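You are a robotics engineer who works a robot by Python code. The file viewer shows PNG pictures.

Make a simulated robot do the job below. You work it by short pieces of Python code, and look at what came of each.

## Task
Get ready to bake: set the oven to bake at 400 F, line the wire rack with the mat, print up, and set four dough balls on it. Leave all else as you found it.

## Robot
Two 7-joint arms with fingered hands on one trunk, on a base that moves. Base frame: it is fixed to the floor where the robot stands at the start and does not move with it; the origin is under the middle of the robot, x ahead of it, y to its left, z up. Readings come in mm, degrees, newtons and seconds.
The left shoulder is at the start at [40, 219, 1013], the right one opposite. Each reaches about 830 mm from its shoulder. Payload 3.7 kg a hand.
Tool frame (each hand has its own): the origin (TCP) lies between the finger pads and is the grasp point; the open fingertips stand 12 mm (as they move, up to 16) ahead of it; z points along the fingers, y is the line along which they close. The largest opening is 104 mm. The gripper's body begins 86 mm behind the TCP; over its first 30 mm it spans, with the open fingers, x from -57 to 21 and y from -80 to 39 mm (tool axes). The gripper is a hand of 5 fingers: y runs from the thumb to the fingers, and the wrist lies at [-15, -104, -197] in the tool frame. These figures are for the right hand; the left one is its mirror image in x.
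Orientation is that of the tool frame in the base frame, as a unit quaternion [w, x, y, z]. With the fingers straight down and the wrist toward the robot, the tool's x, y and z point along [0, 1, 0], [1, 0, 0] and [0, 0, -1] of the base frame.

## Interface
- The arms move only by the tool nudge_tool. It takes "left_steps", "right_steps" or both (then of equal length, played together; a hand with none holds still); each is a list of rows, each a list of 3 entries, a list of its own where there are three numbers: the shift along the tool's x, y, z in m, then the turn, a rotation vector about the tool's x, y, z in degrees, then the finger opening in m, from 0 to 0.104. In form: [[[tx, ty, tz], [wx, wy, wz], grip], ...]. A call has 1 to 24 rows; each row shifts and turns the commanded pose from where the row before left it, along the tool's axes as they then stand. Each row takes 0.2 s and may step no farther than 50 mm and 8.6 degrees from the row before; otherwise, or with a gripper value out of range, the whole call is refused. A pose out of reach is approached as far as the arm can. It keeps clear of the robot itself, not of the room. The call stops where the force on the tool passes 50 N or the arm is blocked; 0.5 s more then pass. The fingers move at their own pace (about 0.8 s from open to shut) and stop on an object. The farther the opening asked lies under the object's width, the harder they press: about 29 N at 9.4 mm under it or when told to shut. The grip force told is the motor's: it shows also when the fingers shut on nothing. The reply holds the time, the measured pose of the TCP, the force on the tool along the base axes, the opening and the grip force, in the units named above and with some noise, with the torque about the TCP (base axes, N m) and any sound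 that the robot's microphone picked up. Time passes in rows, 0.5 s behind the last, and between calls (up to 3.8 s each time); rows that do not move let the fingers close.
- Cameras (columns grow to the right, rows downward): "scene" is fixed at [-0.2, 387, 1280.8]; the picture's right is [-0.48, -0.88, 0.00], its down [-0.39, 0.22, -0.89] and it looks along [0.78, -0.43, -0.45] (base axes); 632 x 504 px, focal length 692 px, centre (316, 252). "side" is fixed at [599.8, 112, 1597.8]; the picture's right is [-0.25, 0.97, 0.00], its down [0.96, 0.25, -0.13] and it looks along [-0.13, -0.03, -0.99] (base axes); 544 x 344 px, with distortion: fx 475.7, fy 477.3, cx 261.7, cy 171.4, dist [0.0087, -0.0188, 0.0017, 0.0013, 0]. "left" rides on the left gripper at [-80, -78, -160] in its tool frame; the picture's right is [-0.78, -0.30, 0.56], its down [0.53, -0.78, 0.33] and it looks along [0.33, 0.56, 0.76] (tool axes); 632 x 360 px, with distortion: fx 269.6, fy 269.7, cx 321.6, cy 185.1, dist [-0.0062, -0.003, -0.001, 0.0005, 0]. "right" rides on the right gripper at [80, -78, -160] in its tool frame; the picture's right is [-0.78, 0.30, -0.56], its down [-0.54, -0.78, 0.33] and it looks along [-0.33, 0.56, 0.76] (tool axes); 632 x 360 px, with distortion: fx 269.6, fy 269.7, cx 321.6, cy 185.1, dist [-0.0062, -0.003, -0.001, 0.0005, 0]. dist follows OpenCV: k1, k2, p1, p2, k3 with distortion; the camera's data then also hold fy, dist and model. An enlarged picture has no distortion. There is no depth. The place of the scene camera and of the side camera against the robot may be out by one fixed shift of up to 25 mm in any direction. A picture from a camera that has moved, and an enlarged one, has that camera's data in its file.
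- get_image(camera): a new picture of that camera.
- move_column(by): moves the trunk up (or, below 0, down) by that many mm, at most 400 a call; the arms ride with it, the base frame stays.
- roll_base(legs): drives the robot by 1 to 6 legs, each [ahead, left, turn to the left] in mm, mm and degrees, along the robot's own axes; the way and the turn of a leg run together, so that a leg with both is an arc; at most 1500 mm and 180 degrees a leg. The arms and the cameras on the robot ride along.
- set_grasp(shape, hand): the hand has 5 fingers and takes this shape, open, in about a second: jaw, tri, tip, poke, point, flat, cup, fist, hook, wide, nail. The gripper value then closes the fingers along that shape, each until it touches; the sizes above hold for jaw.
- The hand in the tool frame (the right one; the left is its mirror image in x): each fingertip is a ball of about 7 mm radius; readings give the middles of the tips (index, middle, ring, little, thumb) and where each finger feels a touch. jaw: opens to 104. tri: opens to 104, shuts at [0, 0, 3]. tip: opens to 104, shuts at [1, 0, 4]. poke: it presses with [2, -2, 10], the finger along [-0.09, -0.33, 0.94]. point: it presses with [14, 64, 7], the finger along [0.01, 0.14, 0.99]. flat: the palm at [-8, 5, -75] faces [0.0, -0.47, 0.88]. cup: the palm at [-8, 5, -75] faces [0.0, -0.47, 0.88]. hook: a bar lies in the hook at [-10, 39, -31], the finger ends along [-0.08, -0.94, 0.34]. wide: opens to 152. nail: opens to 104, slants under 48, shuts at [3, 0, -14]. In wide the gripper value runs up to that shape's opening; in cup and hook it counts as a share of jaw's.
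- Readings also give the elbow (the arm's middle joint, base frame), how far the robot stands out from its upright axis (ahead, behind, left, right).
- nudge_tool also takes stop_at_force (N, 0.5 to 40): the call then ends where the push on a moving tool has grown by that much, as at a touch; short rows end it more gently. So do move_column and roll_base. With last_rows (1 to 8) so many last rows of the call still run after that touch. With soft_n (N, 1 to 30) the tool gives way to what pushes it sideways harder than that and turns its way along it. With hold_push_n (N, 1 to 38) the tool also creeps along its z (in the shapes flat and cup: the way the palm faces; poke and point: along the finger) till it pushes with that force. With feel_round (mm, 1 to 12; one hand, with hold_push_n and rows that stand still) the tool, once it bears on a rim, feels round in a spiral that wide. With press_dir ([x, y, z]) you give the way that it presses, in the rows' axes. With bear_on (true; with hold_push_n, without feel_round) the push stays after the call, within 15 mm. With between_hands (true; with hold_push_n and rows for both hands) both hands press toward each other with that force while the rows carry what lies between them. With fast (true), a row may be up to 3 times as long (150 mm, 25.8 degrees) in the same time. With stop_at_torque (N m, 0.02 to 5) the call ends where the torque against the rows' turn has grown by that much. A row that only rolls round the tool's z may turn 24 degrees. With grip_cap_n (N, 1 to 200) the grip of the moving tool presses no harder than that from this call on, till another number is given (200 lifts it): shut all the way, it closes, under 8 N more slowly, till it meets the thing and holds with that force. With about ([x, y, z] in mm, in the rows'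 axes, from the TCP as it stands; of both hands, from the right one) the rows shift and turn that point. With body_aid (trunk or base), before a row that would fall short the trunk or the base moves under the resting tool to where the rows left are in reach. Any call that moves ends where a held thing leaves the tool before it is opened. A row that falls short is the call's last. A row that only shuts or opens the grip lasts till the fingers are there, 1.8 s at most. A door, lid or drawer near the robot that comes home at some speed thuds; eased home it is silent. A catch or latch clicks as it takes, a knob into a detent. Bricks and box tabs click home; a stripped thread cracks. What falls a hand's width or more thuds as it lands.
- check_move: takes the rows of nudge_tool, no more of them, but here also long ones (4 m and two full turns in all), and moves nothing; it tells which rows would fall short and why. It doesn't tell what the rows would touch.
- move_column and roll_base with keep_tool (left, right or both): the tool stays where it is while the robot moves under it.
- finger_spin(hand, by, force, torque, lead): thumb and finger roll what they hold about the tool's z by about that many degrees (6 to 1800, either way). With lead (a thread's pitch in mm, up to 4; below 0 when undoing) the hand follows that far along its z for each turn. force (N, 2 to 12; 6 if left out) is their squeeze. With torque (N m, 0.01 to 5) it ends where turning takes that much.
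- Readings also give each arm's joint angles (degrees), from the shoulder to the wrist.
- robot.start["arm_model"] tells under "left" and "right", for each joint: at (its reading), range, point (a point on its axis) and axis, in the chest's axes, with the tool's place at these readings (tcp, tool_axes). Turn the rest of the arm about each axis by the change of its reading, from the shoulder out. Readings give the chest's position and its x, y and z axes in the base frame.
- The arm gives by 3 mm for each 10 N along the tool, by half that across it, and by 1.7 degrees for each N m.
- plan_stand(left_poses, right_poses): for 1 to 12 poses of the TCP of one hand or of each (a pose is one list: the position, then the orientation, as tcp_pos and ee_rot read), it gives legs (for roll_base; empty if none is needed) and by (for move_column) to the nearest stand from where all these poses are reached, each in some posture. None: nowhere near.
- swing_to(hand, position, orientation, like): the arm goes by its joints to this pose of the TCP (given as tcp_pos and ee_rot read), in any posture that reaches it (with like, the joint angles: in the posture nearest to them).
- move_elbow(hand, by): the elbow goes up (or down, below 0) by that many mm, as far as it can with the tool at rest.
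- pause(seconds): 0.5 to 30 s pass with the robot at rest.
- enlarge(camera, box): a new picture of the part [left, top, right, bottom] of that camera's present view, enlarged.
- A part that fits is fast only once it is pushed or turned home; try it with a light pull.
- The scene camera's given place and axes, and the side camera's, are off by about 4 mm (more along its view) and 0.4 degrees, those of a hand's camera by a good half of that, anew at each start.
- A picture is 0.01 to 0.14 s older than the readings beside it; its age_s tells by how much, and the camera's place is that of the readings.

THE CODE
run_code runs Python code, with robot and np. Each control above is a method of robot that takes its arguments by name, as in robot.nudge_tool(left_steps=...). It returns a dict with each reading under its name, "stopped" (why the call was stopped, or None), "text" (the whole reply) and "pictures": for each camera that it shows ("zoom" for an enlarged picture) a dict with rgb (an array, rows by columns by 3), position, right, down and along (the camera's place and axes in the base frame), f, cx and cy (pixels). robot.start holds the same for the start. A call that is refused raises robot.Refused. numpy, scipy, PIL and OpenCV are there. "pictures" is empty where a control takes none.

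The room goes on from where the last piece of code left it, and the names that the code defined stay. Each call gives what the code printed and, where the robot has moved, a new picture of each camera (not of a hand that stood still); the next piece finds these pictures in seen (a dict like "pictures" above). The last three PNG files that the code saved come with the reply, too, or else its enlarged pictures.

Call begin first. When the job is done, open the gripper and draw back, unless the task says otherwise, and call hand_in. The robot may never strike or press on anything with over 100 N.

Request:
begin()

```text
The code runs in /workdir/runs/start0.
time: 0.0
left_tcp_pos: [466.3, 301.6, 1024.5]
left_ee_rot: [-0.001, 0.707, 0.707, -0.001]
left_force: [0.1, 1.3, -0.3]
left_moment: [-0.03, -0.03, 0.02]
left_finger_gap: 103.9
left_grasp_force: 0.1
left_shape: jaw
left_fingertips: [[-6.3, 58.0, 2.8], [10.3, 59.2, 4.4], [28.2, 59.9, 0.3], [43.3, 56.6, -18.9], [0.4, -58.8, 2.1]]
left_joint angles: [98.7, 62.0, -58.7, 107.0, 79.3, -99.3, 40.6]
left_elbow: [199.6, 489.1, 1048.7]
right_tcp_pos: [514.8, -140.4, 1025.9]
right_ee_rot: [0.0, 0.707, 0.707, -0.001]
right_force: [0.6, 0.7, 0.7]
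right_moment: [-0.03, -0.01, 0.01]
right_finger_gap: 103.6
right_grasp_force: 0.0
right_shape: jaw
right_fingertips: [[5.7, 57.9, 3.4], [-10.7, 58.9, 4.1], [-28.3, 59.2, -0.7], [-42.4, 57.6, -19.1], [0.4, -58.8, 1.3]]
right_joint angles: [95.3, 31.9, -55.5, 98.4, -115.2, 108.4, -125.9]
right_elbow: [316.9, -371.3, 1051.0]
trunk travel left (down, up): [-250.0, 221.0]
robot x, y, heading: [-0.1, 0.1, -0.0]
stands out: [590.0, 419.0, 567.0, 449.0]
chest position: [1.7, 1.3, 1012.1]
chest axes: [[1.0, 0.0, -0.0016], [0.0, 1.0, -0.0008], [0.0016, 0.0008, 1.0]]
at 0 s; pictures: scene, right, left, side
```

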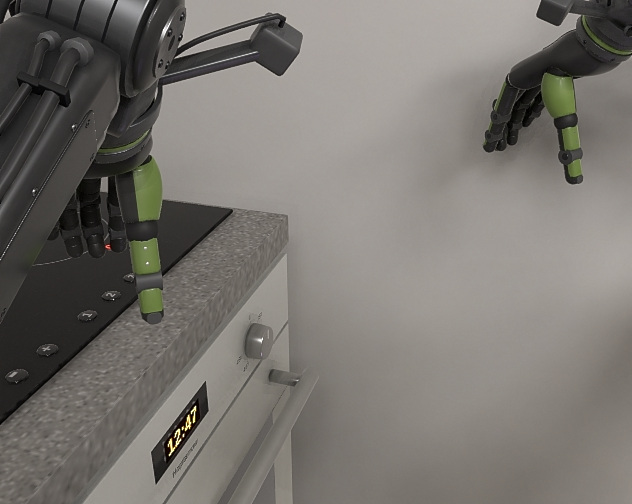

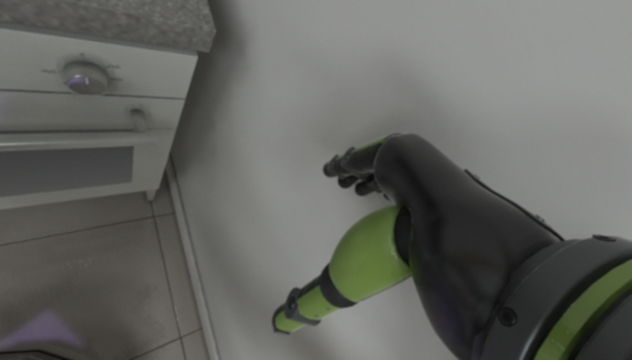

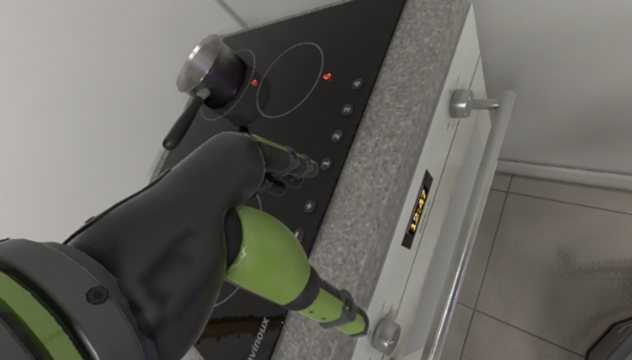

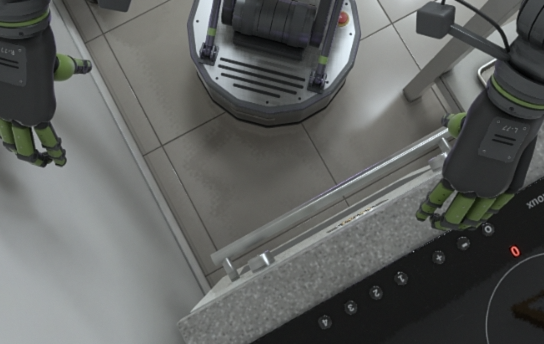

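```python
import json, pprint
from PIL import Image
s=robot.start
print(s.keys())
for k,v in s['pictures'].items():
    print(k,{a:(b if a!='rgb' else b.shape) for a,b in v.items()})
pprint.pprint(s['arm_model'])
r=robot.enlarge(camera='scene',box=[200,290,330,420])
print(r['text'])
r=robot.enlarge(camera='left',box=[420,60,520,160])
r=robot.enlarge(camera='left',box=[340,280,440,360])
```

```text
dict_keys(['stopped', 'text', 'time', 'left_tcp_pos', 'left_ee_rot', 'left_force', 'left_moment', 'left_finger_gap', 'left_grasp_force', 'left_shape', 'left_fingertips', 'left_joint angles', 'left_elbow', 'right_tcp_pos', 'right_ee_rot', 'right_force', 'right_moment', 'right_finger_gap', 'right_grasp_force', 'right_shape', 'right_fingertips', 'right_joint angles', 'right_elbow', 'trunk travel left (down, up)', 'robot x, y, heading', 'stands out', 'chest position', 'chest axes', 'pictures', 'arm_model'])
scene {'position': array([-2.0000e-01,  3.8700e+02,  1.2808e+03]), 'right': array([-0.4804, -0.877 ,  0.    ]), 'down': array([-0.393 ,  0.2153, -0.894 ]), 'along': array([ 0.784 , -0.4295, -0.4481]), 'f': 692.4, 'cx': 316.0, 'cy': 252.0, 'age_s': 0.028, 'rgb': (504, 632, 3)}
right {'position': array([ 434.8,  -60.2, 1184.5]), 'right': array([ 0.2981, -0.7759,  0.5559]), 'down': array([-0.7775, -0.5352, -0.3301]), 'along': array([ 0.5538, -0.3338, -0.7629]), 'f': 269.6, 'cx': 321.6, 'cy': 185.1, 'fy': 269.7, 'dist': array([-0.0062, -0.003 , -0.001 ,  0.0005,  0.    ]), 'model': 'radial', 'age_s': 0.028, 'rgb': (360, 632, 3)}
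left {'position': array([ 389. ,  223. , 1183.7]), 'right': array([-0.2969, -0.7769, -0.5553]), 'down': array([-0.7772,  0.5344, -0.3322]), 'along': array([ 0.5549,  0.3329, -0.7624]), 'f': 269.6, 'cx': 321.6, 'cy': 185.1, 'fy': 269.7, 'dist': array([-0.0062, -0.003 , -0.001 ,  0.0005,  0.    ]), 'model': 'radial', 'age_s': 0.033, 'rgb': (360, 632, 3)}
side {'position': array([ 599.8,  112. , 1597.8]), 'right': array([-0.2529,  0.9675,  0.    ]), 'down': array([ 0.9589,  0.2507, -0.1329]), 'along': array([-0.1286, -0.0336, -0.9911]), 'f': 475.7, 'cx': 261.7, 'cy': 171.4, 'fy': 477.3, 'dist': array([ 0.0087, -0.0188,  0.0017,  0.0013,  0.    ]), 'model': 'radial', 'age_s': 0.024, 'rgb': (344, 544, 3)}
{'left': {'at': [98.75, 61.97, -58.69, 107.02, 79.27, -99.31, 40.63],
          'axis': [[0.0, -1.0, -0.0008],
                   [-0.1536, -0.0008, 0.9881],
                   [-0.4644, -0.8826, -0.0729],
                   [0.5845, -0.2436, -0.7739],
                   [-0.5002, 0.6428, -0.5801],
                   [-0.5188, -0.7589, -0.3935],
                   [-0.6032, -0.0013, 0.7976]],
          'point': [[38.4, 149.8, 0.8],
                    [38.4, 218.3, 0.8],
                    [82.6, 302.3, 7.8],
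                    [199.0, 490.2, 36.5],
                    [258.7, 444.5, 96.0],
                    [358.3, 316.5, 211.5],
                    [391.4, 316.6, 167.6]],
          'range': [[-66.0, 170.0],
                    [-23.0, 147.0],
                    [-147.0, 147.0],
                    [2.0, 144.0],
                    [-164.0, 164.0],
                    [-115.0, 115.0],
                    [-172.0, 172.0]],
          'slides': [False, False, False, False, False, False, False],
          'tcp': [463.1, 301.8, 14.4],
          'tool_axes': [[-0.0007, 1.0, 0.001],
                        [1.0, 0.0007, 0.0017],
                        [0.0017, 0.001, -1.0]]},
 'right': {'at': [95.28, 31.9, -55.48, 98.36, -115.24, 108.35, -125.9],
           'axis': [[0.0, -1.0, -0.0008],
                    [0.0936, 0.0008, -0.9956],
                    [0.8452, -0.5286, 0.079],
                    [-0.3753, -0.4817, 0.7919],
                    [0.2536, 0.7684, 0.5876],
                    [-0.6464, 0.5865, -0.488],
                    [0.6031, 0.0011, -0.7977]],
           'point': [[38.4, -151.5, 0.5],
                     [38.4, -220.0, 0.5],
                     [118.8, -270.3, 8.0],
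                     [314.1, -373.7, 37.6],
                     [355.7, -310.1, 96.0],
                     [406.2, -157.1, 213.0],
                     [439.4, -157.0, 169.1]],
           'range': [[-66.0, 170.0],
                     [-23.0, 147.0],
                     [-147.0, 147.0],
                     [2.0, 144.0],
                     [-164.0, 164.0],
                     [-115.0, 115.0],
                     [-172.0, 172.0]],
           'slides': [False, False, False, False, False, False, False],
           'tcp': [511.0, -141.9, 15.9],
           'tool_axes': [[-0.0005, 1.0, 0.001],
                         [1.0, 0.0005, 0.0016],
                         [0.0016, 0.001, -1.0]]}}
3.88 times; it has an f, cx and cy of its own
at 0 s; pictures: 002_zoom.png, 003_zoom.png, 004_zoom.png
```

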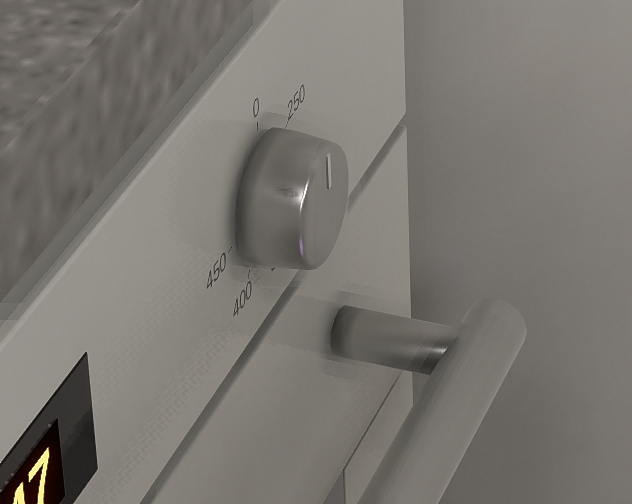

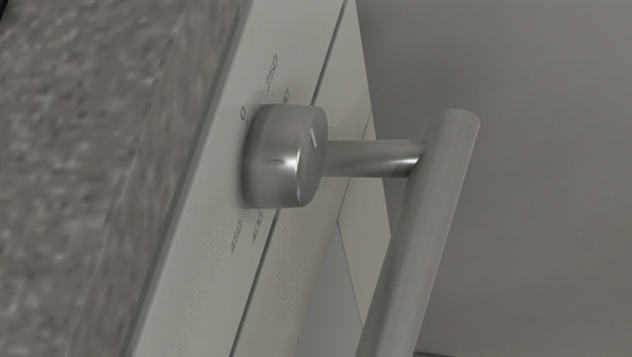

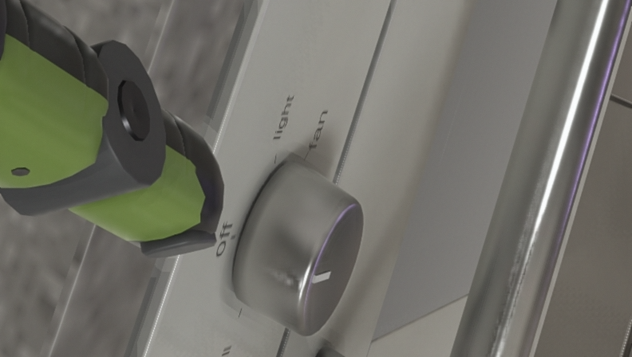

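```python
import cv2
from scipy.spatial.transform import Rotation as Rot
def ray(p,u,v):
    if 'dist' in p and p.get('dist') is not None:
        K=np.array([[p['f'],0,p['cx']],[0,p.get('fy',p['f']),p['cy']],[0,0,1.]])
        x,y=cv2.undistortPoints(np.array([[[u,v]]],float),K,np.array(p['dist'],float))[0,0]
    else:
        x=(u-p['cx'])/p['f']; y=(v-p['cy'])/p.get('fy',p['f'])
    d=x*np.array(p['right'])+y*np.array(p['down'])+np.array(p['along'])
    return np.array(p['position'],float), d/np.linalg.norm(d)
def proj(p,X):
    X=np.atleast_2d(np.array(X,float))-np.array(p['position'])
    c=np.stack([X@np.array(p['right']),X@np.array(p['down']),X@np.array(p['along'])],1)
    if 'dist' in p and p.get('dist') is not None:
        K=np.array([[p['f'],0,p['cx']],[0,p.get('fy',p['f']),p['cy']],[0,0,1.]])
        return cv2.projectPoints(c,np.zeros(3),np.zeros(3),K,np.array(p['dist'],float))[0][:,0]
    return np.stack([p['cx']+p['f']*c[:,0]/c[:,2],p['cy']+p.get('fy',p['f'])*c[:,1]/c[:,2]],1)
def tri(*obs):
    A=np.zeros((3,3));b=np.zeros(3);rs=[]
    for p,u,v in obs:
        o,d=ray(p,u,v);M=np.eye(3)-np.outer(d,d);A+=M;b+=M@o;rs.append((o,M))
    X=np.linalg.solve(A,b)
    return np.round(X,1),[round(float(np.linalg.norm(M@(X-o))),1) for o,M in rs]
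def onz(p,u,v,z):
    o,d=ray(p,u,v);return np.round(o+d*(z-o[2])/d[2],1)
def onplane(p,u,v,P0,n):
    o,d=ray(p,u,v);n=np.array(n,float);return o+d*((np.array(P0)-o)@n)/(d@n)
def q2R(q): return Rot.from_quat([q[1],q[2],q[3],q[0]]).as_matrix()
def R2q(R):
    x,y,z,w=Rot.from_matrix(R).as_quat();return [float(w),float(x),float(y),float(z)]
P0=robot.start['pictures']
print('temp knob face',tri((P0['scene'],266.5,342),(P0['left'],469.5,103.5),(P0['side'],265,257),(P0['right'],86,80)))
print('counter corner top',tri((P0['scene'],288,215),(P0['side'],178,321),(P0['right'],215,31)))
print('mode knob',tri((P0['left'],394,341),(P0['side'],438,158)))
print('floor', onz(P0['side'],410,98,0), onz(P0['side'],145,155,0),onz(P0['side'],210,280,0),onz(P0['side'],60,0,0))
for k in P0: Image.fromarray(P0[k]['rgb']).resize((P0[k]['rgb'].shape[1]*2,P0[k]['rgb'].shape[0]*2),Image.LANCZOS).save(f'{k}0.png') if k!='scene' else None
```

```text
temp knob face (array([627.5, 121.2, 820. ]), [10.6, 5.7, 6.1, 0.6])
counter corner top (array([735.3,  29.9, 921.4]), [5.1, 5.7, 7.3])
mode knob (array([397.8, 370.6, 800.8]), [2.6, 2.6])
floor [ 15.7 488.9   0. ] [ 438.5 -341.1    0. ] [782.4 -15.9   0. ] [ -21.  -794.4    0. ]
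at 0 s; pictures: right0.png, left0.png, side0.png
```

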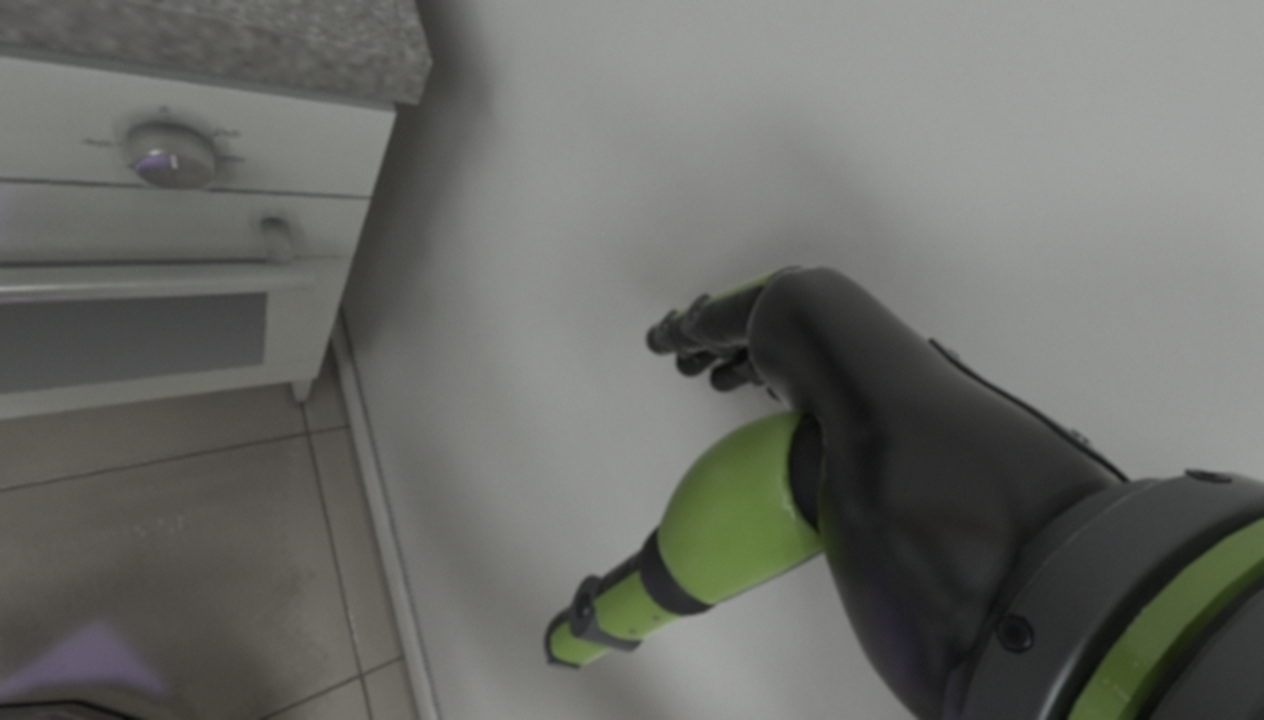

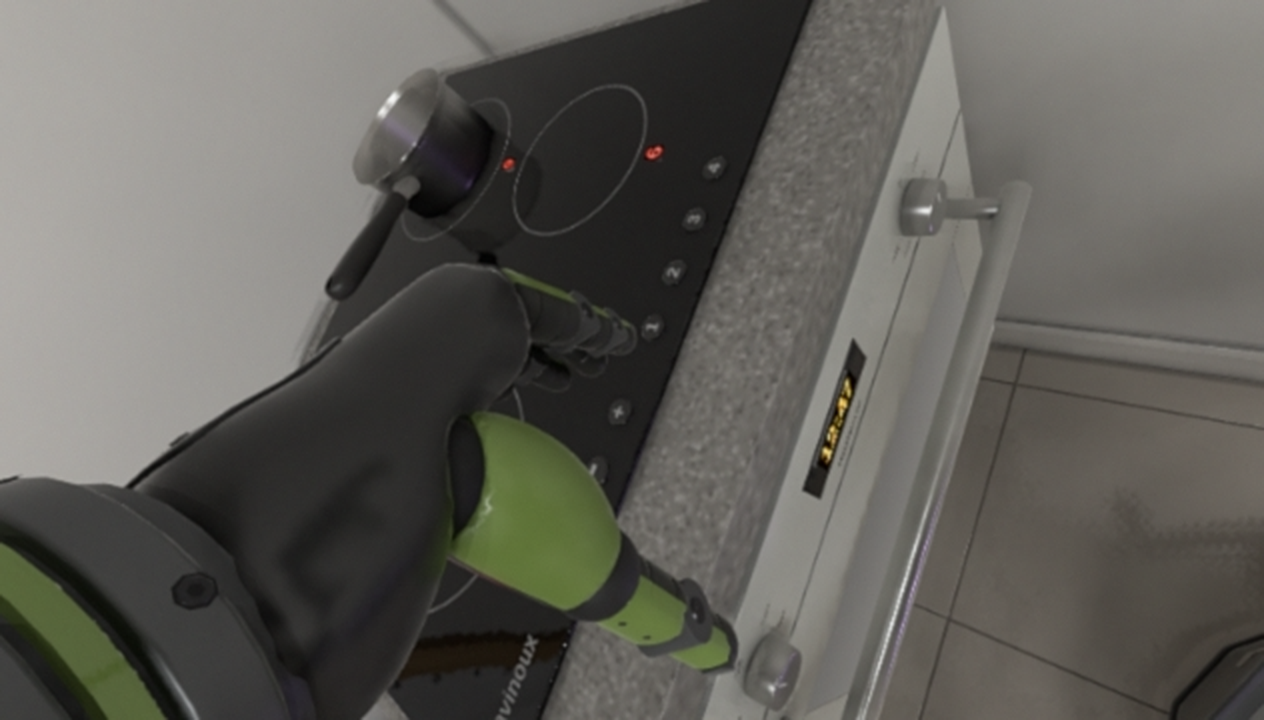

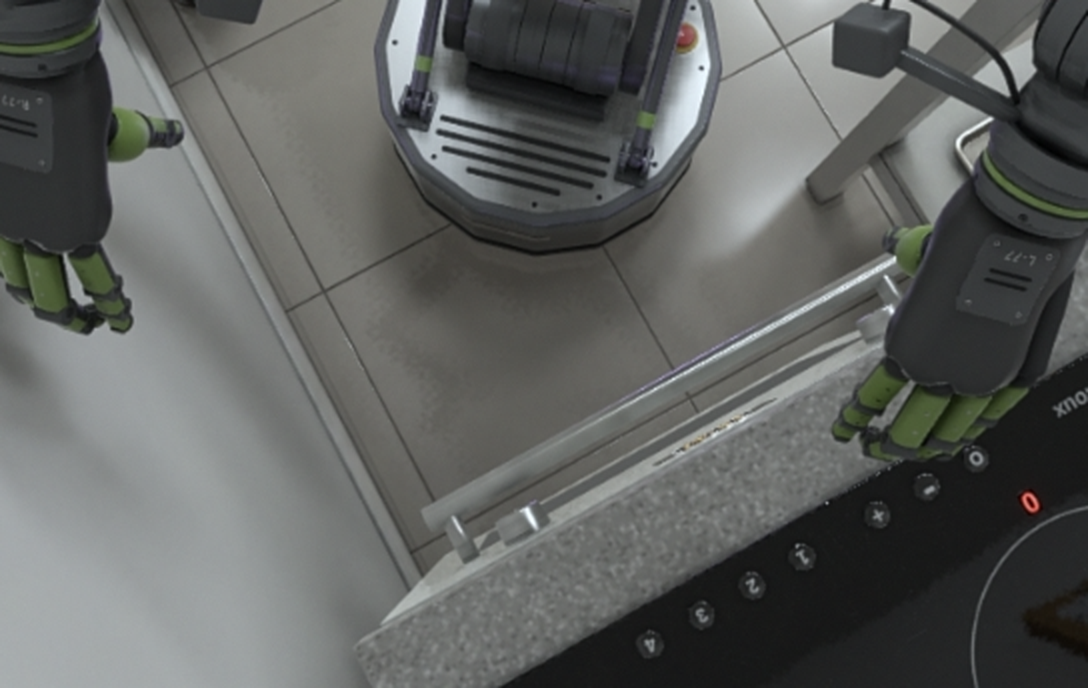

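```python
S=dict(robot.start)
GR={'left':0.104,'right':0.104}
def upd(r):
    global S
    for k,v in r.items():
        if k not in('pictures',): S[k]=v
    return r
def pose(h): return np.array(S[h+'_tcp_pos'],float), q2R(S[h+'_ee_rot'])
def brief(r,h=None):
    hs=[h] if h else ['left','right']
    o=f"t={r.get('time')} stopped={r.get('stopped')}"
    for h in hs:
        if h+'_tcp_pos' in r:
            o+=f"\n {h}: p={r[h+'_tcp_pos']} q={r[h+'_ee_rot']} F={r[h+'_force']} M={r[h+'_moment']} gap={r[h+'_finger_gap']} gf={r[h+'_grasp_force']} el={r.get(h+'_elbow')} j={r.get(h+'_joint angles')}"
    known=('time','stopped','text','pictures','trunk travel left (down, up)','robot x, y, heading','stands out','chest position','chest axes','arm_model')
    for k,v in r.items():
        if k in known: continue
        if any(k==hh+'_'+x for hh in('left','right') for x in('tcp_pos','ee_rot','force','moment','finger_gap','grasp_force','elbow','joint angles','shape','fingertips')): continue
        o+=f"\n  {k}: {v}"
    print(o)
def rows_to(p0,R0,p1,R1,g,step=40,rot=8,n=None):
    rv=Rot.from_matrix(R0.T@R1).as_rotvec()
    if n is None: n=max(1,int(np.ceil(np.linalg.norm(p1-p0)/step)),int(np.ceil(np.degrees(np.linalg.norm(rv))/rot)))
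    rows=[];R=R0.copy()
    for i in range(n):
        rows.append([list(map(float,R.T@(p1-p0)/n/1000)),list(map(float,np.degrees(rv)/n)),float(g)])
        R=R@Rot.from_rotvec(rv/n).as_matrix()
    return rows
def path_rows(h,wps,g=None,step=40,rot=8):
    p,R=pose(h);rows=[]
    g=GR[h] if g is None else g
    for w in wps:
        p1=p if w[0] is None else np.array(w[0],float);R1=R if w[1] is None else w[1]
        rows+=rows_to(p,R,p1,R1,g,step,rot);p,R=p1,R1
    return rows
def run_rows(h,rows,**kw):
    for i in range(0,len(rows),24):
        r=upd(robot.nudge_tool(**{h+'_steps':rows[i:i+24]},**kw))
        GR[h]=rows[i:i+24][-1][2]
        if r['stopped']: break
    return r
def goto(h,p=None,R=None,g=None,step=40,rot=8,quiet=False,**kw):
    r=run_rows(h,path_rows(h,[(p,R)],g,step,rot),**kw)
    if not quiet: brief(r,h)
    return r
def chk(h,wps):
    p,R=pose(h);rows=[]
    for w in wps:
        p1=p if w[0] is None else np.array(w[0],float);R1=R if w[1] is None else w[1]
        rows+=rows_to(p,R,p1,R1,GR[h],n=1);p,R=p1,R1
    r=robot.check_move(**{h+'_steps':rows});return r['text']
def Rz(a): return Rot.from_euler('z',a,degrees=True).as_matrix()
def Rx(a): return Rot.from_euler('x',a,degrees=True).as_matrix()
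def Ry(a): return Rot.from_euler('y',a,degrees=True).as_matrix()
RD=np.array([[0,1,0],[1,0,0],[0,0,-1.]]).T
def img(c):
    return robot.get_image(camera=c)['pictures'][c]
def zoom(c,box):
    return robot.enlarge(camera=c,box=list(map(int,box)))['pictures']['zoom']
def save(p,name,s=2):
    a=p['rgb'] if isinstance(p,dict) else p
    Image.fromarray(a).resize((int(a.shape[1]*s),int(a.shape[0]*s)),Image.LANCZOS).save(name)
print(chk('left',[([400,330,1130],Rz(80)@RD)]))
print(chk('left',[([330,400,1130],Rz(80)@RD)]))
```

```text
every row is in reach
left fingertips at the last pose, as now bent (base frame): [[415.0, 387.0, 1128.0], [398.0, 391.0, 1127.0], [381.0, 395.0, 1131.0], [366.0, 395.0, 1150.0], [388.0, 273.0, 1129.0]]
left hand would fall short: row 1 (row 1: joint 1, 6 at its end (1 is at the shoulder); short by 38.0 mm and 15.0 degrees; another posture of the arm reaches the last pose; with body_aid the robot looks for a place from which the rows are in reach)
left fingertips at the last pose, as now bent (base frame): [[345.0, 457.0, 1128.0], [328.0, 461.0, 1127.0], [311.0, 465.0, 1131.0], [296.0, 465.0, 1150.0], [318.0, 343.0, 1129.0]]
at 0 s; pictures: scene, side
```

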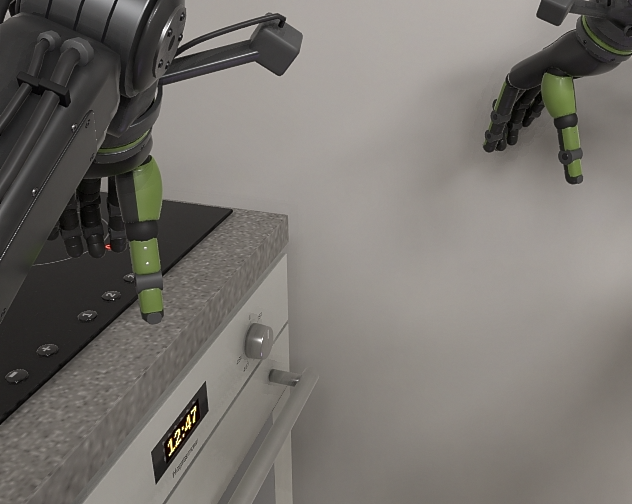

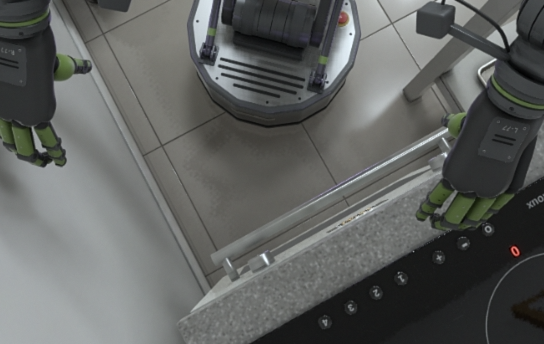

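```python
r=goto('left',[400,330,1130],Rz(80)@RD)
save(img('left'),'a.png')
```

```text
t=3.4 stopped=None
 left: p=[398.3, 332.8, 1130.9] q=[0.002, 0.087, 0.996, -0.003] F=[-0.1, 0.7, 0.1] M=[-0.01, -0.01, 0.0] gap=103.9 gf=0.0 el=[129.7, 399.3, 1259.8] j=[162.5, 37.1, -132.7, 92.0, 105.6, -115.3, 106.7]
  left joints allow a turn about the tool's z of: [180.0, -20.0]
at 3 s; pictures: scene, left, side, a.png
```

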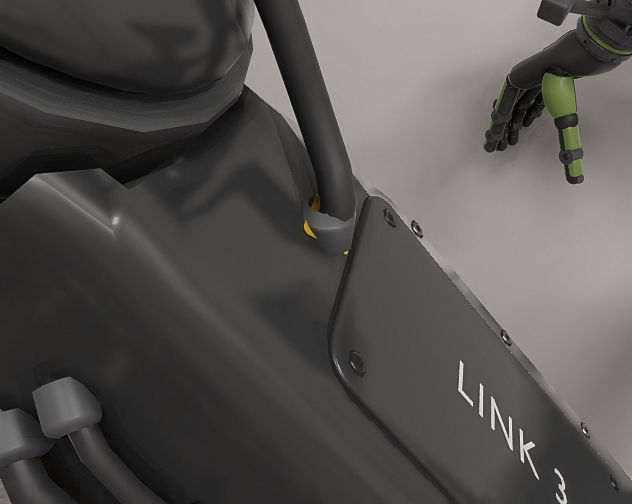

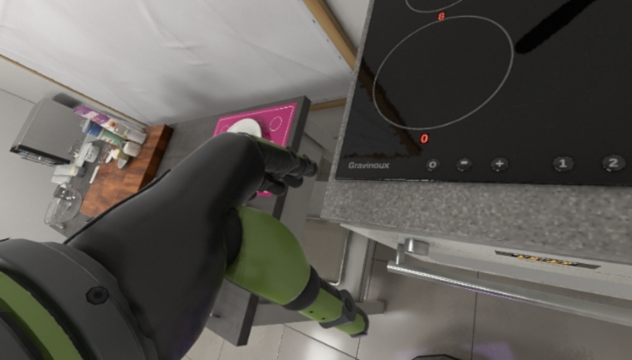

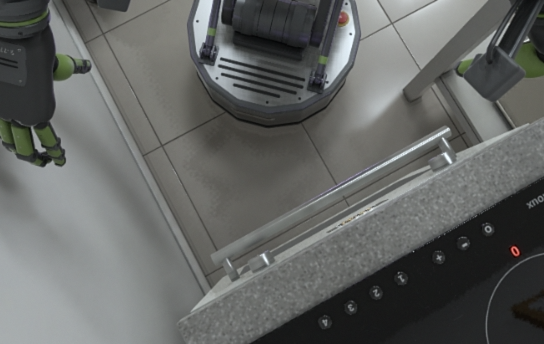

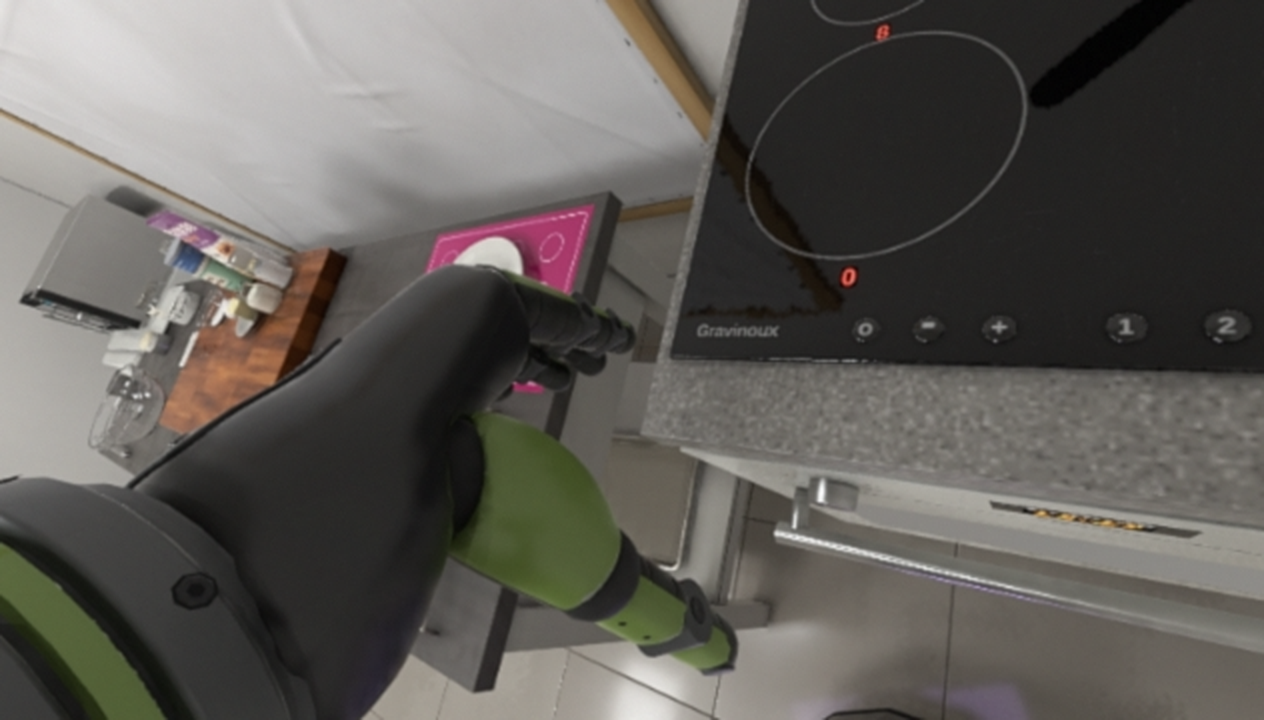

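```python
PL1=seen['left']
r=goto('left',[466,302,1060],RD)
r=upd(robot.roll_base(legs=[[0,0,44]]));print(r['text'])
```

```text
t=6.1 stopped=None
 left: p=[466.2, 302.3, 1060.1] q=[-0.004, 0.708, 0.706, 0.003] F=[-0.1, 0.5, -0.7] M=[0.02, 0.0, 0.01] gap=103.9 gf=0.0 el=[142.6, 483.2, 1157.3] j=[146.2, 59.7, -114.6, 102.4, 97.4, -80.6, 39.6]
  left joints allow a turn about the tool's z of: [110.0, -110.0]
time: 8.6
left_tcp_pos: [120.9, 540.9, 1060.8]
left_ee_rot: [-0.005, 0.387, 0.922, 0.001]
left_force: [0.9, 0.4, 0.0]
left_moment: [0.01, 0.0, -0.03]
left_finger_gap: 103.9
left_grasp_force: 0.2
left_shape: jaw
left_fingertips: [[-6.3, 58.0, 2.8], [10.3, 59.2, 4.4], [28.2, 59.9, 0.3], [43.3, 56.6, -18.9], [0.4, -58.8, 2.1]]
left_joint angles: [146.2, 59.7, -114.6, 102.4, 97.4, -80.6, 39.7]
left_elbow: [-235.2, 449.9, 1153.7]
right_tcp_pos: [465.3, 261.2, 1026.3]
right_ee_rot: [0.0, 0.387, 0.922, -0.002]
right_force: [0.4, 0.2, 0.6]
right_moment: [-0.01, 0.01, 0.05]
right_finger_gap: 103.6
right_grasp_force: 0.0
right_shape: jaw
right_fingertips: [[5.7, 57.9, 3.4], [-10.7, 58.9, 4.1], [-28.3, 59.2, -0.7], [-42.4, 57.6, -19.1], [0.4, -58.8, 1.3]]
right_joint angles: [95.2, 31.9, -55.5, 98.3, -115.2, 108.3, -126.0]
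right_elbow: [488.2, -45.4, 1049.1]
trunk travel left (down, up): [-250.0, 221.0]
robot x, y, heading: [-2.3, 1.0, 44.6]
stands out: [590.0, 419.0, 559.0, 449.0]
chest position: [0.5, 1.5, 1013.2]
chest axes: [[0.7136, 0.7005, -0.0014], [-0.7005, 0.7136, -0.0006], [0.0006, 0.0014, 1.0]]
at 9 s; pictures: scene, right, left, side
```

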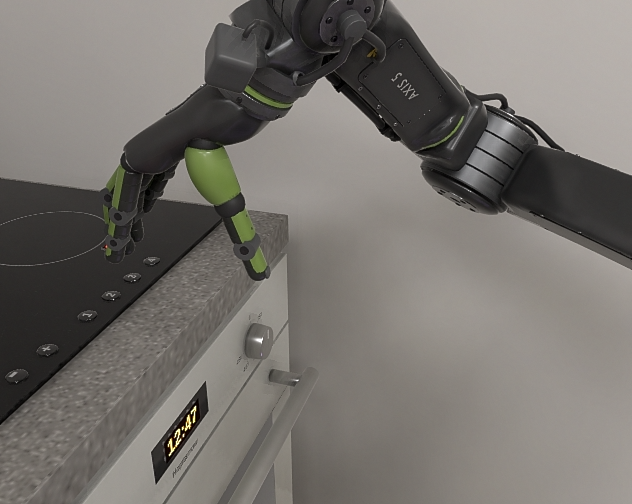

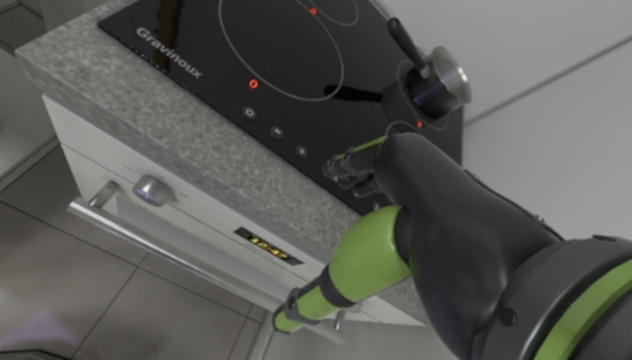

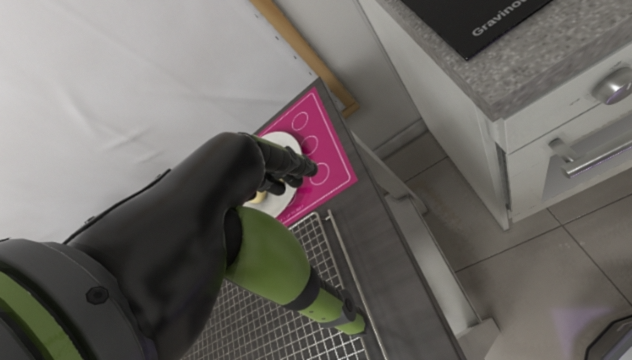

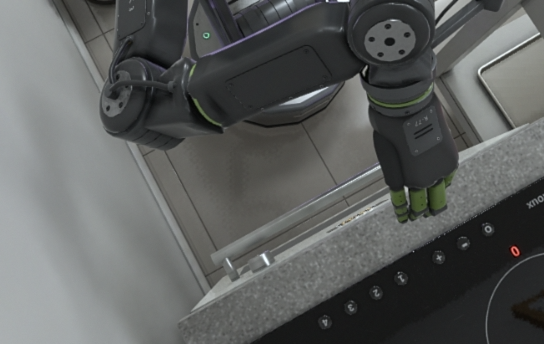

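```python
PL2=seen['left'];PR2=seen['right'];PS2=seen['side']
a=onz(P0['side'],252,343,920);b=onz(P0['side'],544,177,920);print(a,b,np.degrees(np.arctan2(*(b-a)[[1,0]])))
a=onz(PS2,192,310,880);b=onz(PS2,544,121,880);print(a,b,np.degrees(np.arctan2(*(b-a)[[1,0]])))
TH=44.0
RM=Rz(TH)
def W(u,v,z): return RM@np.array([u,v,z],float)
def U(p): return np.round(RM.T@np.array(p,float),1)
print('table corner',U(tri((PL1,305,96),(PL2,320,77))[0]),tri((PL1,305,96),(PL2,320,77))[1])
print('mat corner',U(tri((PL1,297,102),(PL2,316,86))[0]),tri((PL1,297,102),(PL2,316,86))[1])
print(U(pose('left')[0]),U(pose('right')[0]))
z1=zoom('left',[170,60,400,240])
z2=zoom('left',[170,190,420,360])
```

```text
[743.6 135.8 920. ] [417.1 481.8 920. ] 133.33910077131725
[729.7  40.4 880. ] [320.7 488.5 880. ] 132.38803773955473
table corner [880.  299.9 863.5] [0.2, 0.2]
mat corner [860.4 315.4 868.8] [1.1, 1.1]
[ 462.7  305.1 1060.8] [ 516.2 -135.3 1026.3]
at 9 s; pictures: 014_zoom.png, 015_zoom.png
```

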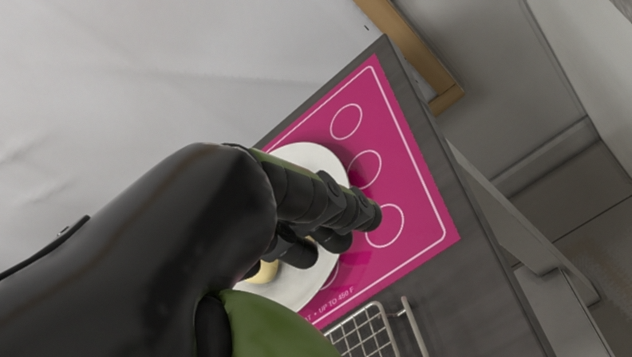

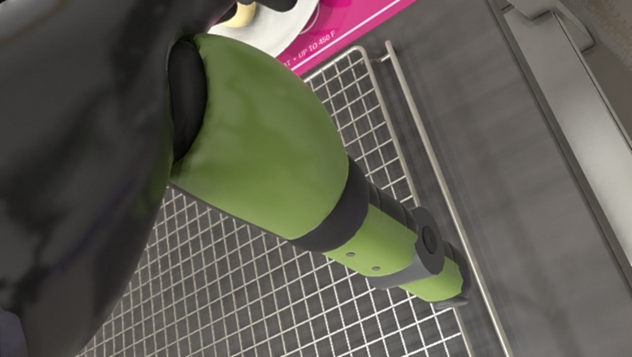

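```python
TH=43.0
RM=Rz(TH)
RDr=RM@RD
r=upd(robot.move_column(by=130));brief(r)
print(chk('left',[(W(400,560,1200),RDr)]))
print(chk('left',[(W(400,560,1200),RDr),(W(300,760,1200),RDr)]))
V=[]
V.append(img('left'))
r=goto('left',W(400,560,1200),RDr);V.append(img('left'))
save(V[-1],'a.png')
```

```text
t=10.7 stopped=None
 left: p=[120.5, 541.2, 1187.8] q=[-0.005, 0.387, 0.922, 0.001] F=[-1.6, 0.8, -0.1] M=[0.04, -0.02, -0.02] gap=103.9 gf=0.0 el=[-235.5, 445.1, 1284.2] j=[146.1, 59.8, -114.4, 102.6, 97.3, -80.9, 39.8]
 right: p=[466.0, 260.0, 1155.1] q=[0.0, 0.387, 0.922, -0.002] F=[0.2, 0.1, 0.7] M=[-0.04, 0.02, 0.0] gap=103.6 gf=0.0 el=[487.8, -42.3, 1181.9] j=[95.3, 32.0, -55.5, 98.5, -115.2, 108.4, -125.9]
every row is in reach
left fingertips at the last pose, as now bent (base frame): [[-42.0, 717.0, 1199.0], [-53.0, 730.0, 1198.0], [-63.0, 743.0, 1202.0], [-76.0, 752.0, 1221.0], [-131.0, 642.0, 1200.0]]
left hand would fall short: row 2 (row 2: the arm is stretched; short by 29.0 mm and 0.0 degrees; the last pose is in reach with the trunk moved by 50.0 mm; with body_aid the robot looks for a place from which the rows are in reach)
left fingertips at the last pose, as now bent (base frame): [[-251.0, 795.0, 1199.0], [-262.0, 808.0, 1198.0], [-273.0, 821.0, 1202.0], [-286.0, 830.0, 1221.0], [-341.0, 720.0, 1200.0]]
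t=13.5 stopped=None
 left: p=[-85.6, 684.7, 1202.0] q=[0.003, 0.4, 0.917, -0.002] F=[0.0, -0.5, 0.2] M=[0.03, 0.0, 0.0] gap=103.9 gf=0.0 el=[-301.9, 441.9, 1213.7] j=[147.9, 77.7, -108.7, 74.4, 94.8, -93.0, -5.1]
  left joints allow a turn about the tool's z of: [60.0, -110.0]
at 14 s; pictures: scene, right, left, side, a.png
```

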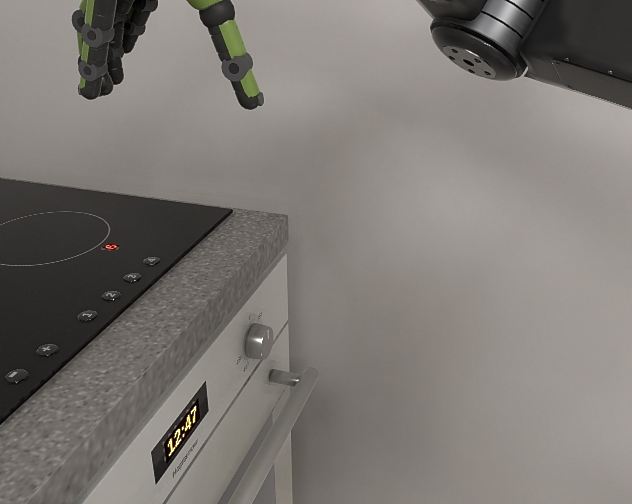

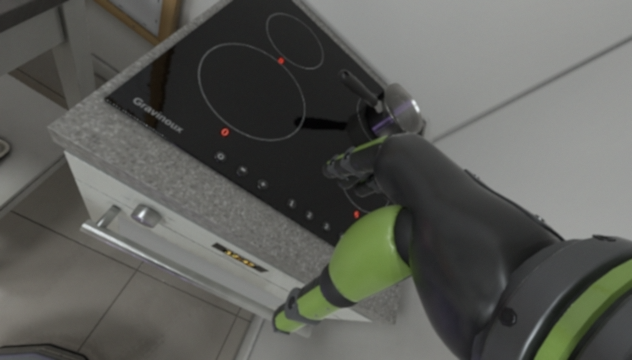

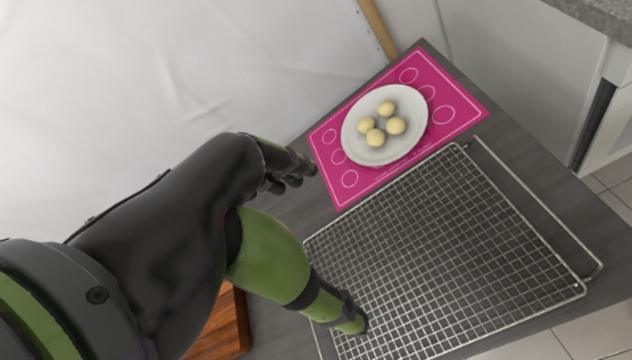

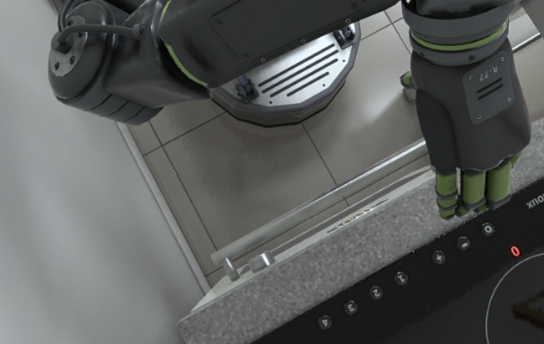

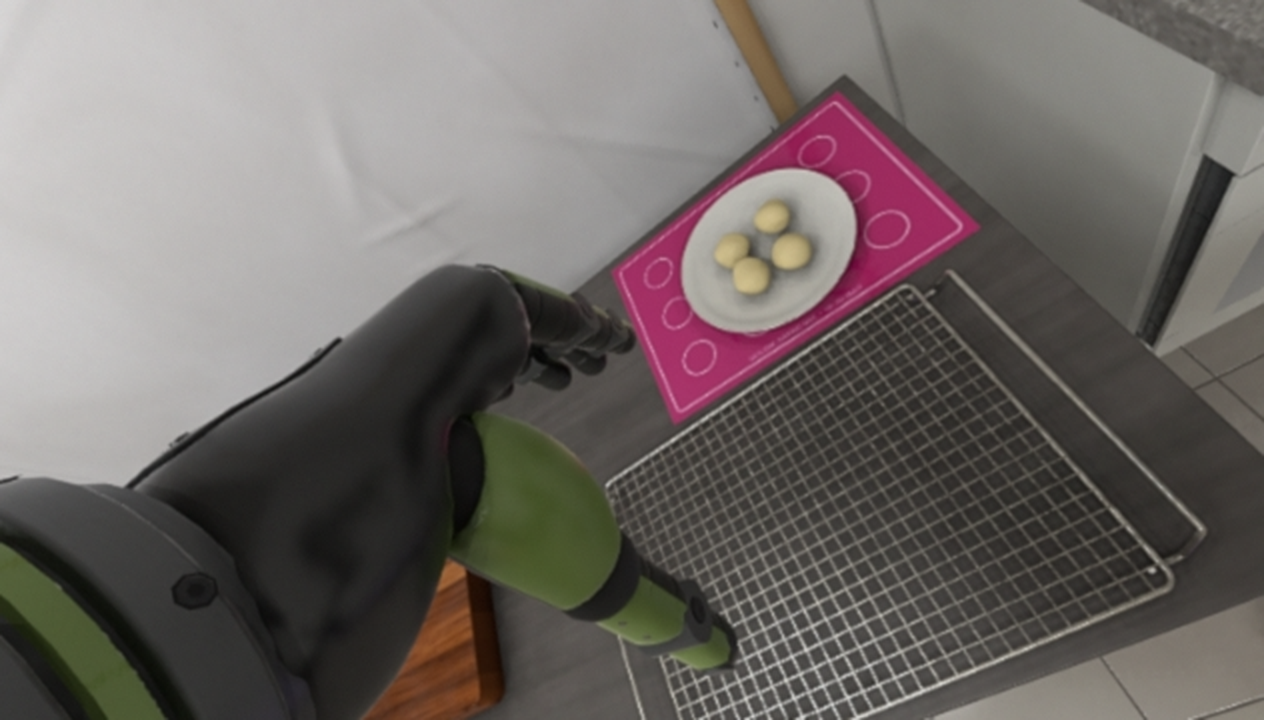

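```python
Z1=zoom('left',[295,30,505,220])
Z2=zoom('left',[440,120,620,320])
r=goto('left',W(480,430,1200),RM@Rz(0)@RD);V.append(img('left'))
save(V[-1],'a.png');save(Z1,'b.png',1.5);save(Z2,'c.png',1.5)
```

```text
t=14.9 stopped=None
 left: p=[55.6, 640.4, 1198.5] q=[-0.002, 0.4, 0.916, 0.002] F=[0.0, -0.6, 0.0] M=[0.0, 0.0, 0.02] gap=103.7 gf=0.1 el=[-258.6, 452.4, 1252.2] j=[142.2, 66.1, -111.1, 85.0, 97.3, -83.1, 15.8]
  left joints allow a turn about the tool's z of: [80.0, -110.0]
at 15 s; pictures: scene, left, side, a.png, b.png, c.png
```

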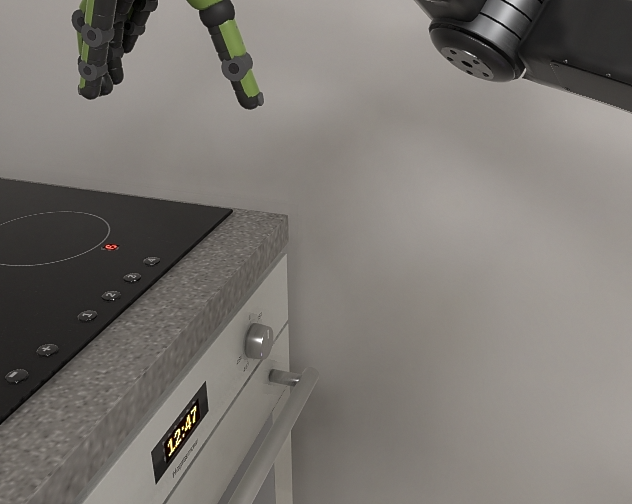

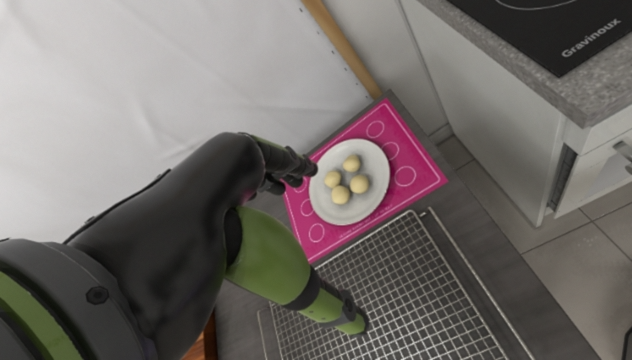

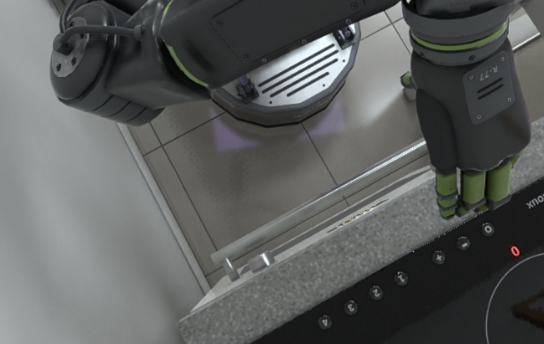

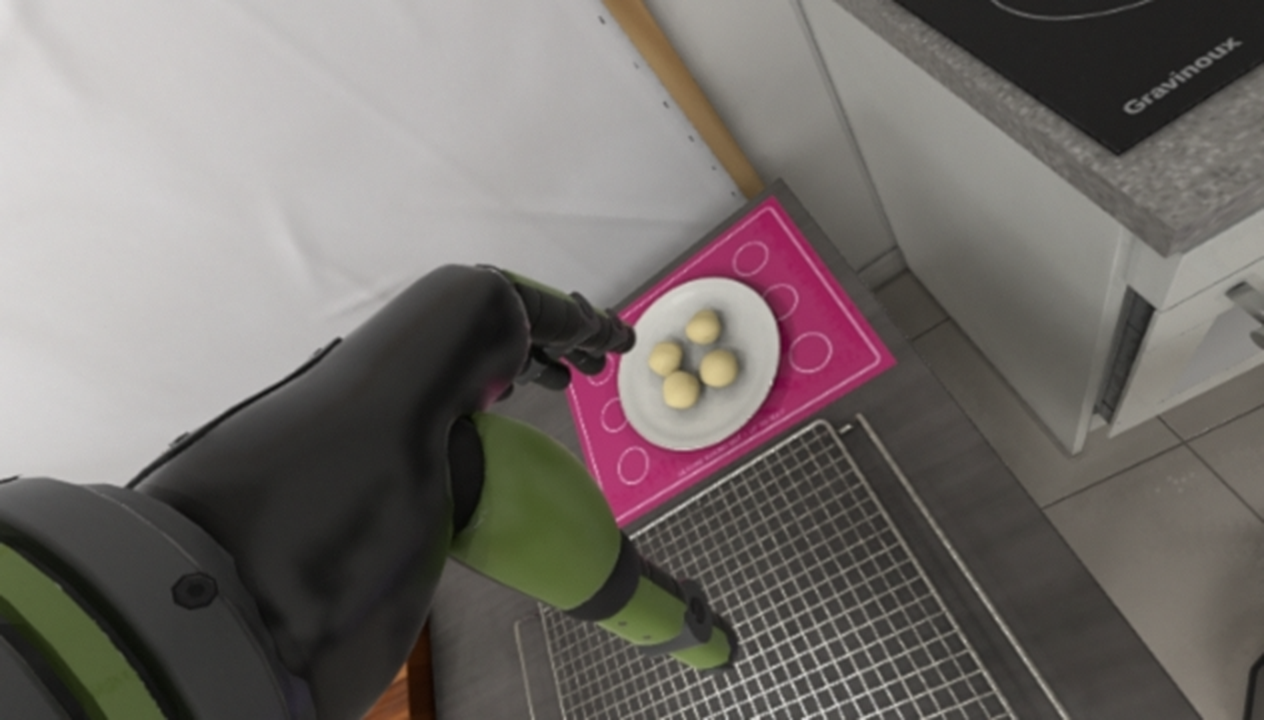

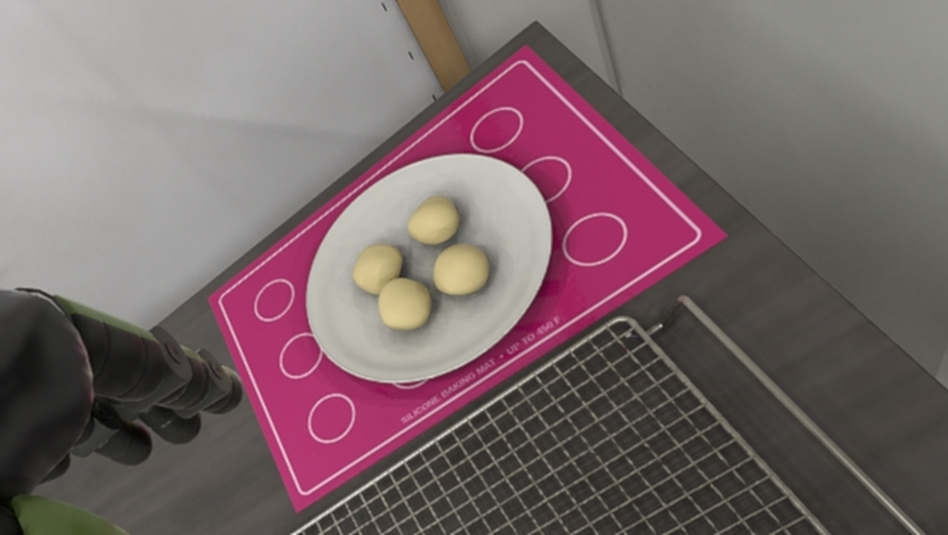

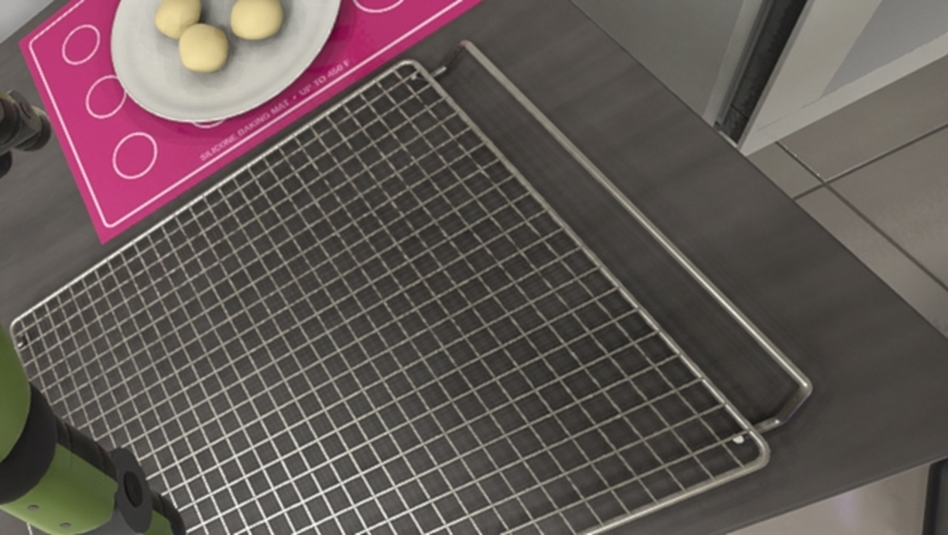

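```python
def T(name,*obs):
    X,e=tri(*obs);print(name,U(X),e);return U(X)
T('table far right',(V[1],422.5,37.5),(V[2],390,89.5),(PL2,320,77),(PL1,305,96))
T('mat far right',(V[1],419.5,46.3),(V[2],386.5,98),(PL2,316,86),(PL1,297,102))
T('mat near right',(V[1],490.5,113.5),(V[2],448.5,181.3),(PL2,357,180))
T('rack handle far',(V[1],474.5,135.5),(V[2],430,207.5),(PL2,328,211))
T('rack corner far',(V[1],455,142.5),(V[2],411,210.5),(PL2,317,212))
T('ball far',(V[1],386,108.5),(V[2],351.5,163.5))
T('ball right',(V[1],396,126),(V[2],359.5,184))
T('ball left',(V[1],366,125),(V[2],332.5,179))
T('ball near',(V[1],375.5,138),(V[2],340.5,195))
def ortho(p,z,u0,u1,v0,v1,s=1.0):
    # image: up = +u, left = +v
    us=np.arange(u1,u0,-1/s);vs=np.arange(v1,v0,-1/s)
    UU,VV=np.meshgrid(us,vs,indexing='ij')
    X=np.stack([UU,VV,np.full_like(UU,z)],-1).reshape(-1,3)@RM.T
    px=proj(p,X).reshape(len(us),len(vs),2).astype(np.float32)
    bad=((X-p['position'])@p['along']<=1).reshape(len(us),len(vs))
    px[bad]=-10
    o=cv2.remap(p['rgb'],px[...,0],px[...,1],cv2.INTER_CUBIC)
    o=np.ascontiguousarray(o)
    for u in range(int(np.ceil(u0/50))*50,int(u1),50):
        y=int((u1-u)*s);cv2.line(o,(0,y),(12,y),(0,255,0),1);cv2.putText(o,str(u),(14,y+4),0,0.4,(0,255,0),1)
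        for v in range(int(np.ceil(v0/50))*50,int(v1),50): cv2.circle(o,(int((v1-v)*s),y),1,(0,255,255),-1)
    for v in range(int(np.ceil(v0/50))*50,int(v1),50):
        x=int((v1-v)*s);cv2.line(o,(x,0),(x,12),(0,255,0),1);cv2.putText(o,str(v),(x-12,24),0,0.4,(0,255,0),1)
    return o
```

```text
table far right [877.  317.  861.7] [0.4, 1.0, 1.4, 0.9]
mat far right [859.  334.2 864.6] [1.5, 1.3, 3.2, 1.4]
mat near right [606.3 332.7 865. ] [0.2, 0.5, 0.7]
rack handle far [568.1 382.5 897.7] [0.5, 0.7, 0.6]
rack corner far [587.1 411.7 879.6] [1.4, 2.2, 0.9]
ball far [749.5 474.1 881.6] [0.3, 0.3]
ball right [692.7 477.7 882.8] [0.4, 0.4]
ball left [743.3 529.3 883.4] [0.1, 0.1]
ball near [694.6 525.8 886.2] [0.3, 0.3]
at 15 s; pictures: none, as the robot has not moved
```

```python
save(ortho(V[1],865,200,950,250,1050,1.2),'a.png',1)
save(ortho(V[2],865,200,950,250,1050,1.2),'b.png',1)
save(ortho(PL1,865,100,1100,200,1600,0.8),'c.png',1)
```

```text
at 15 s; pictures: a.png, b.png, c.png
```

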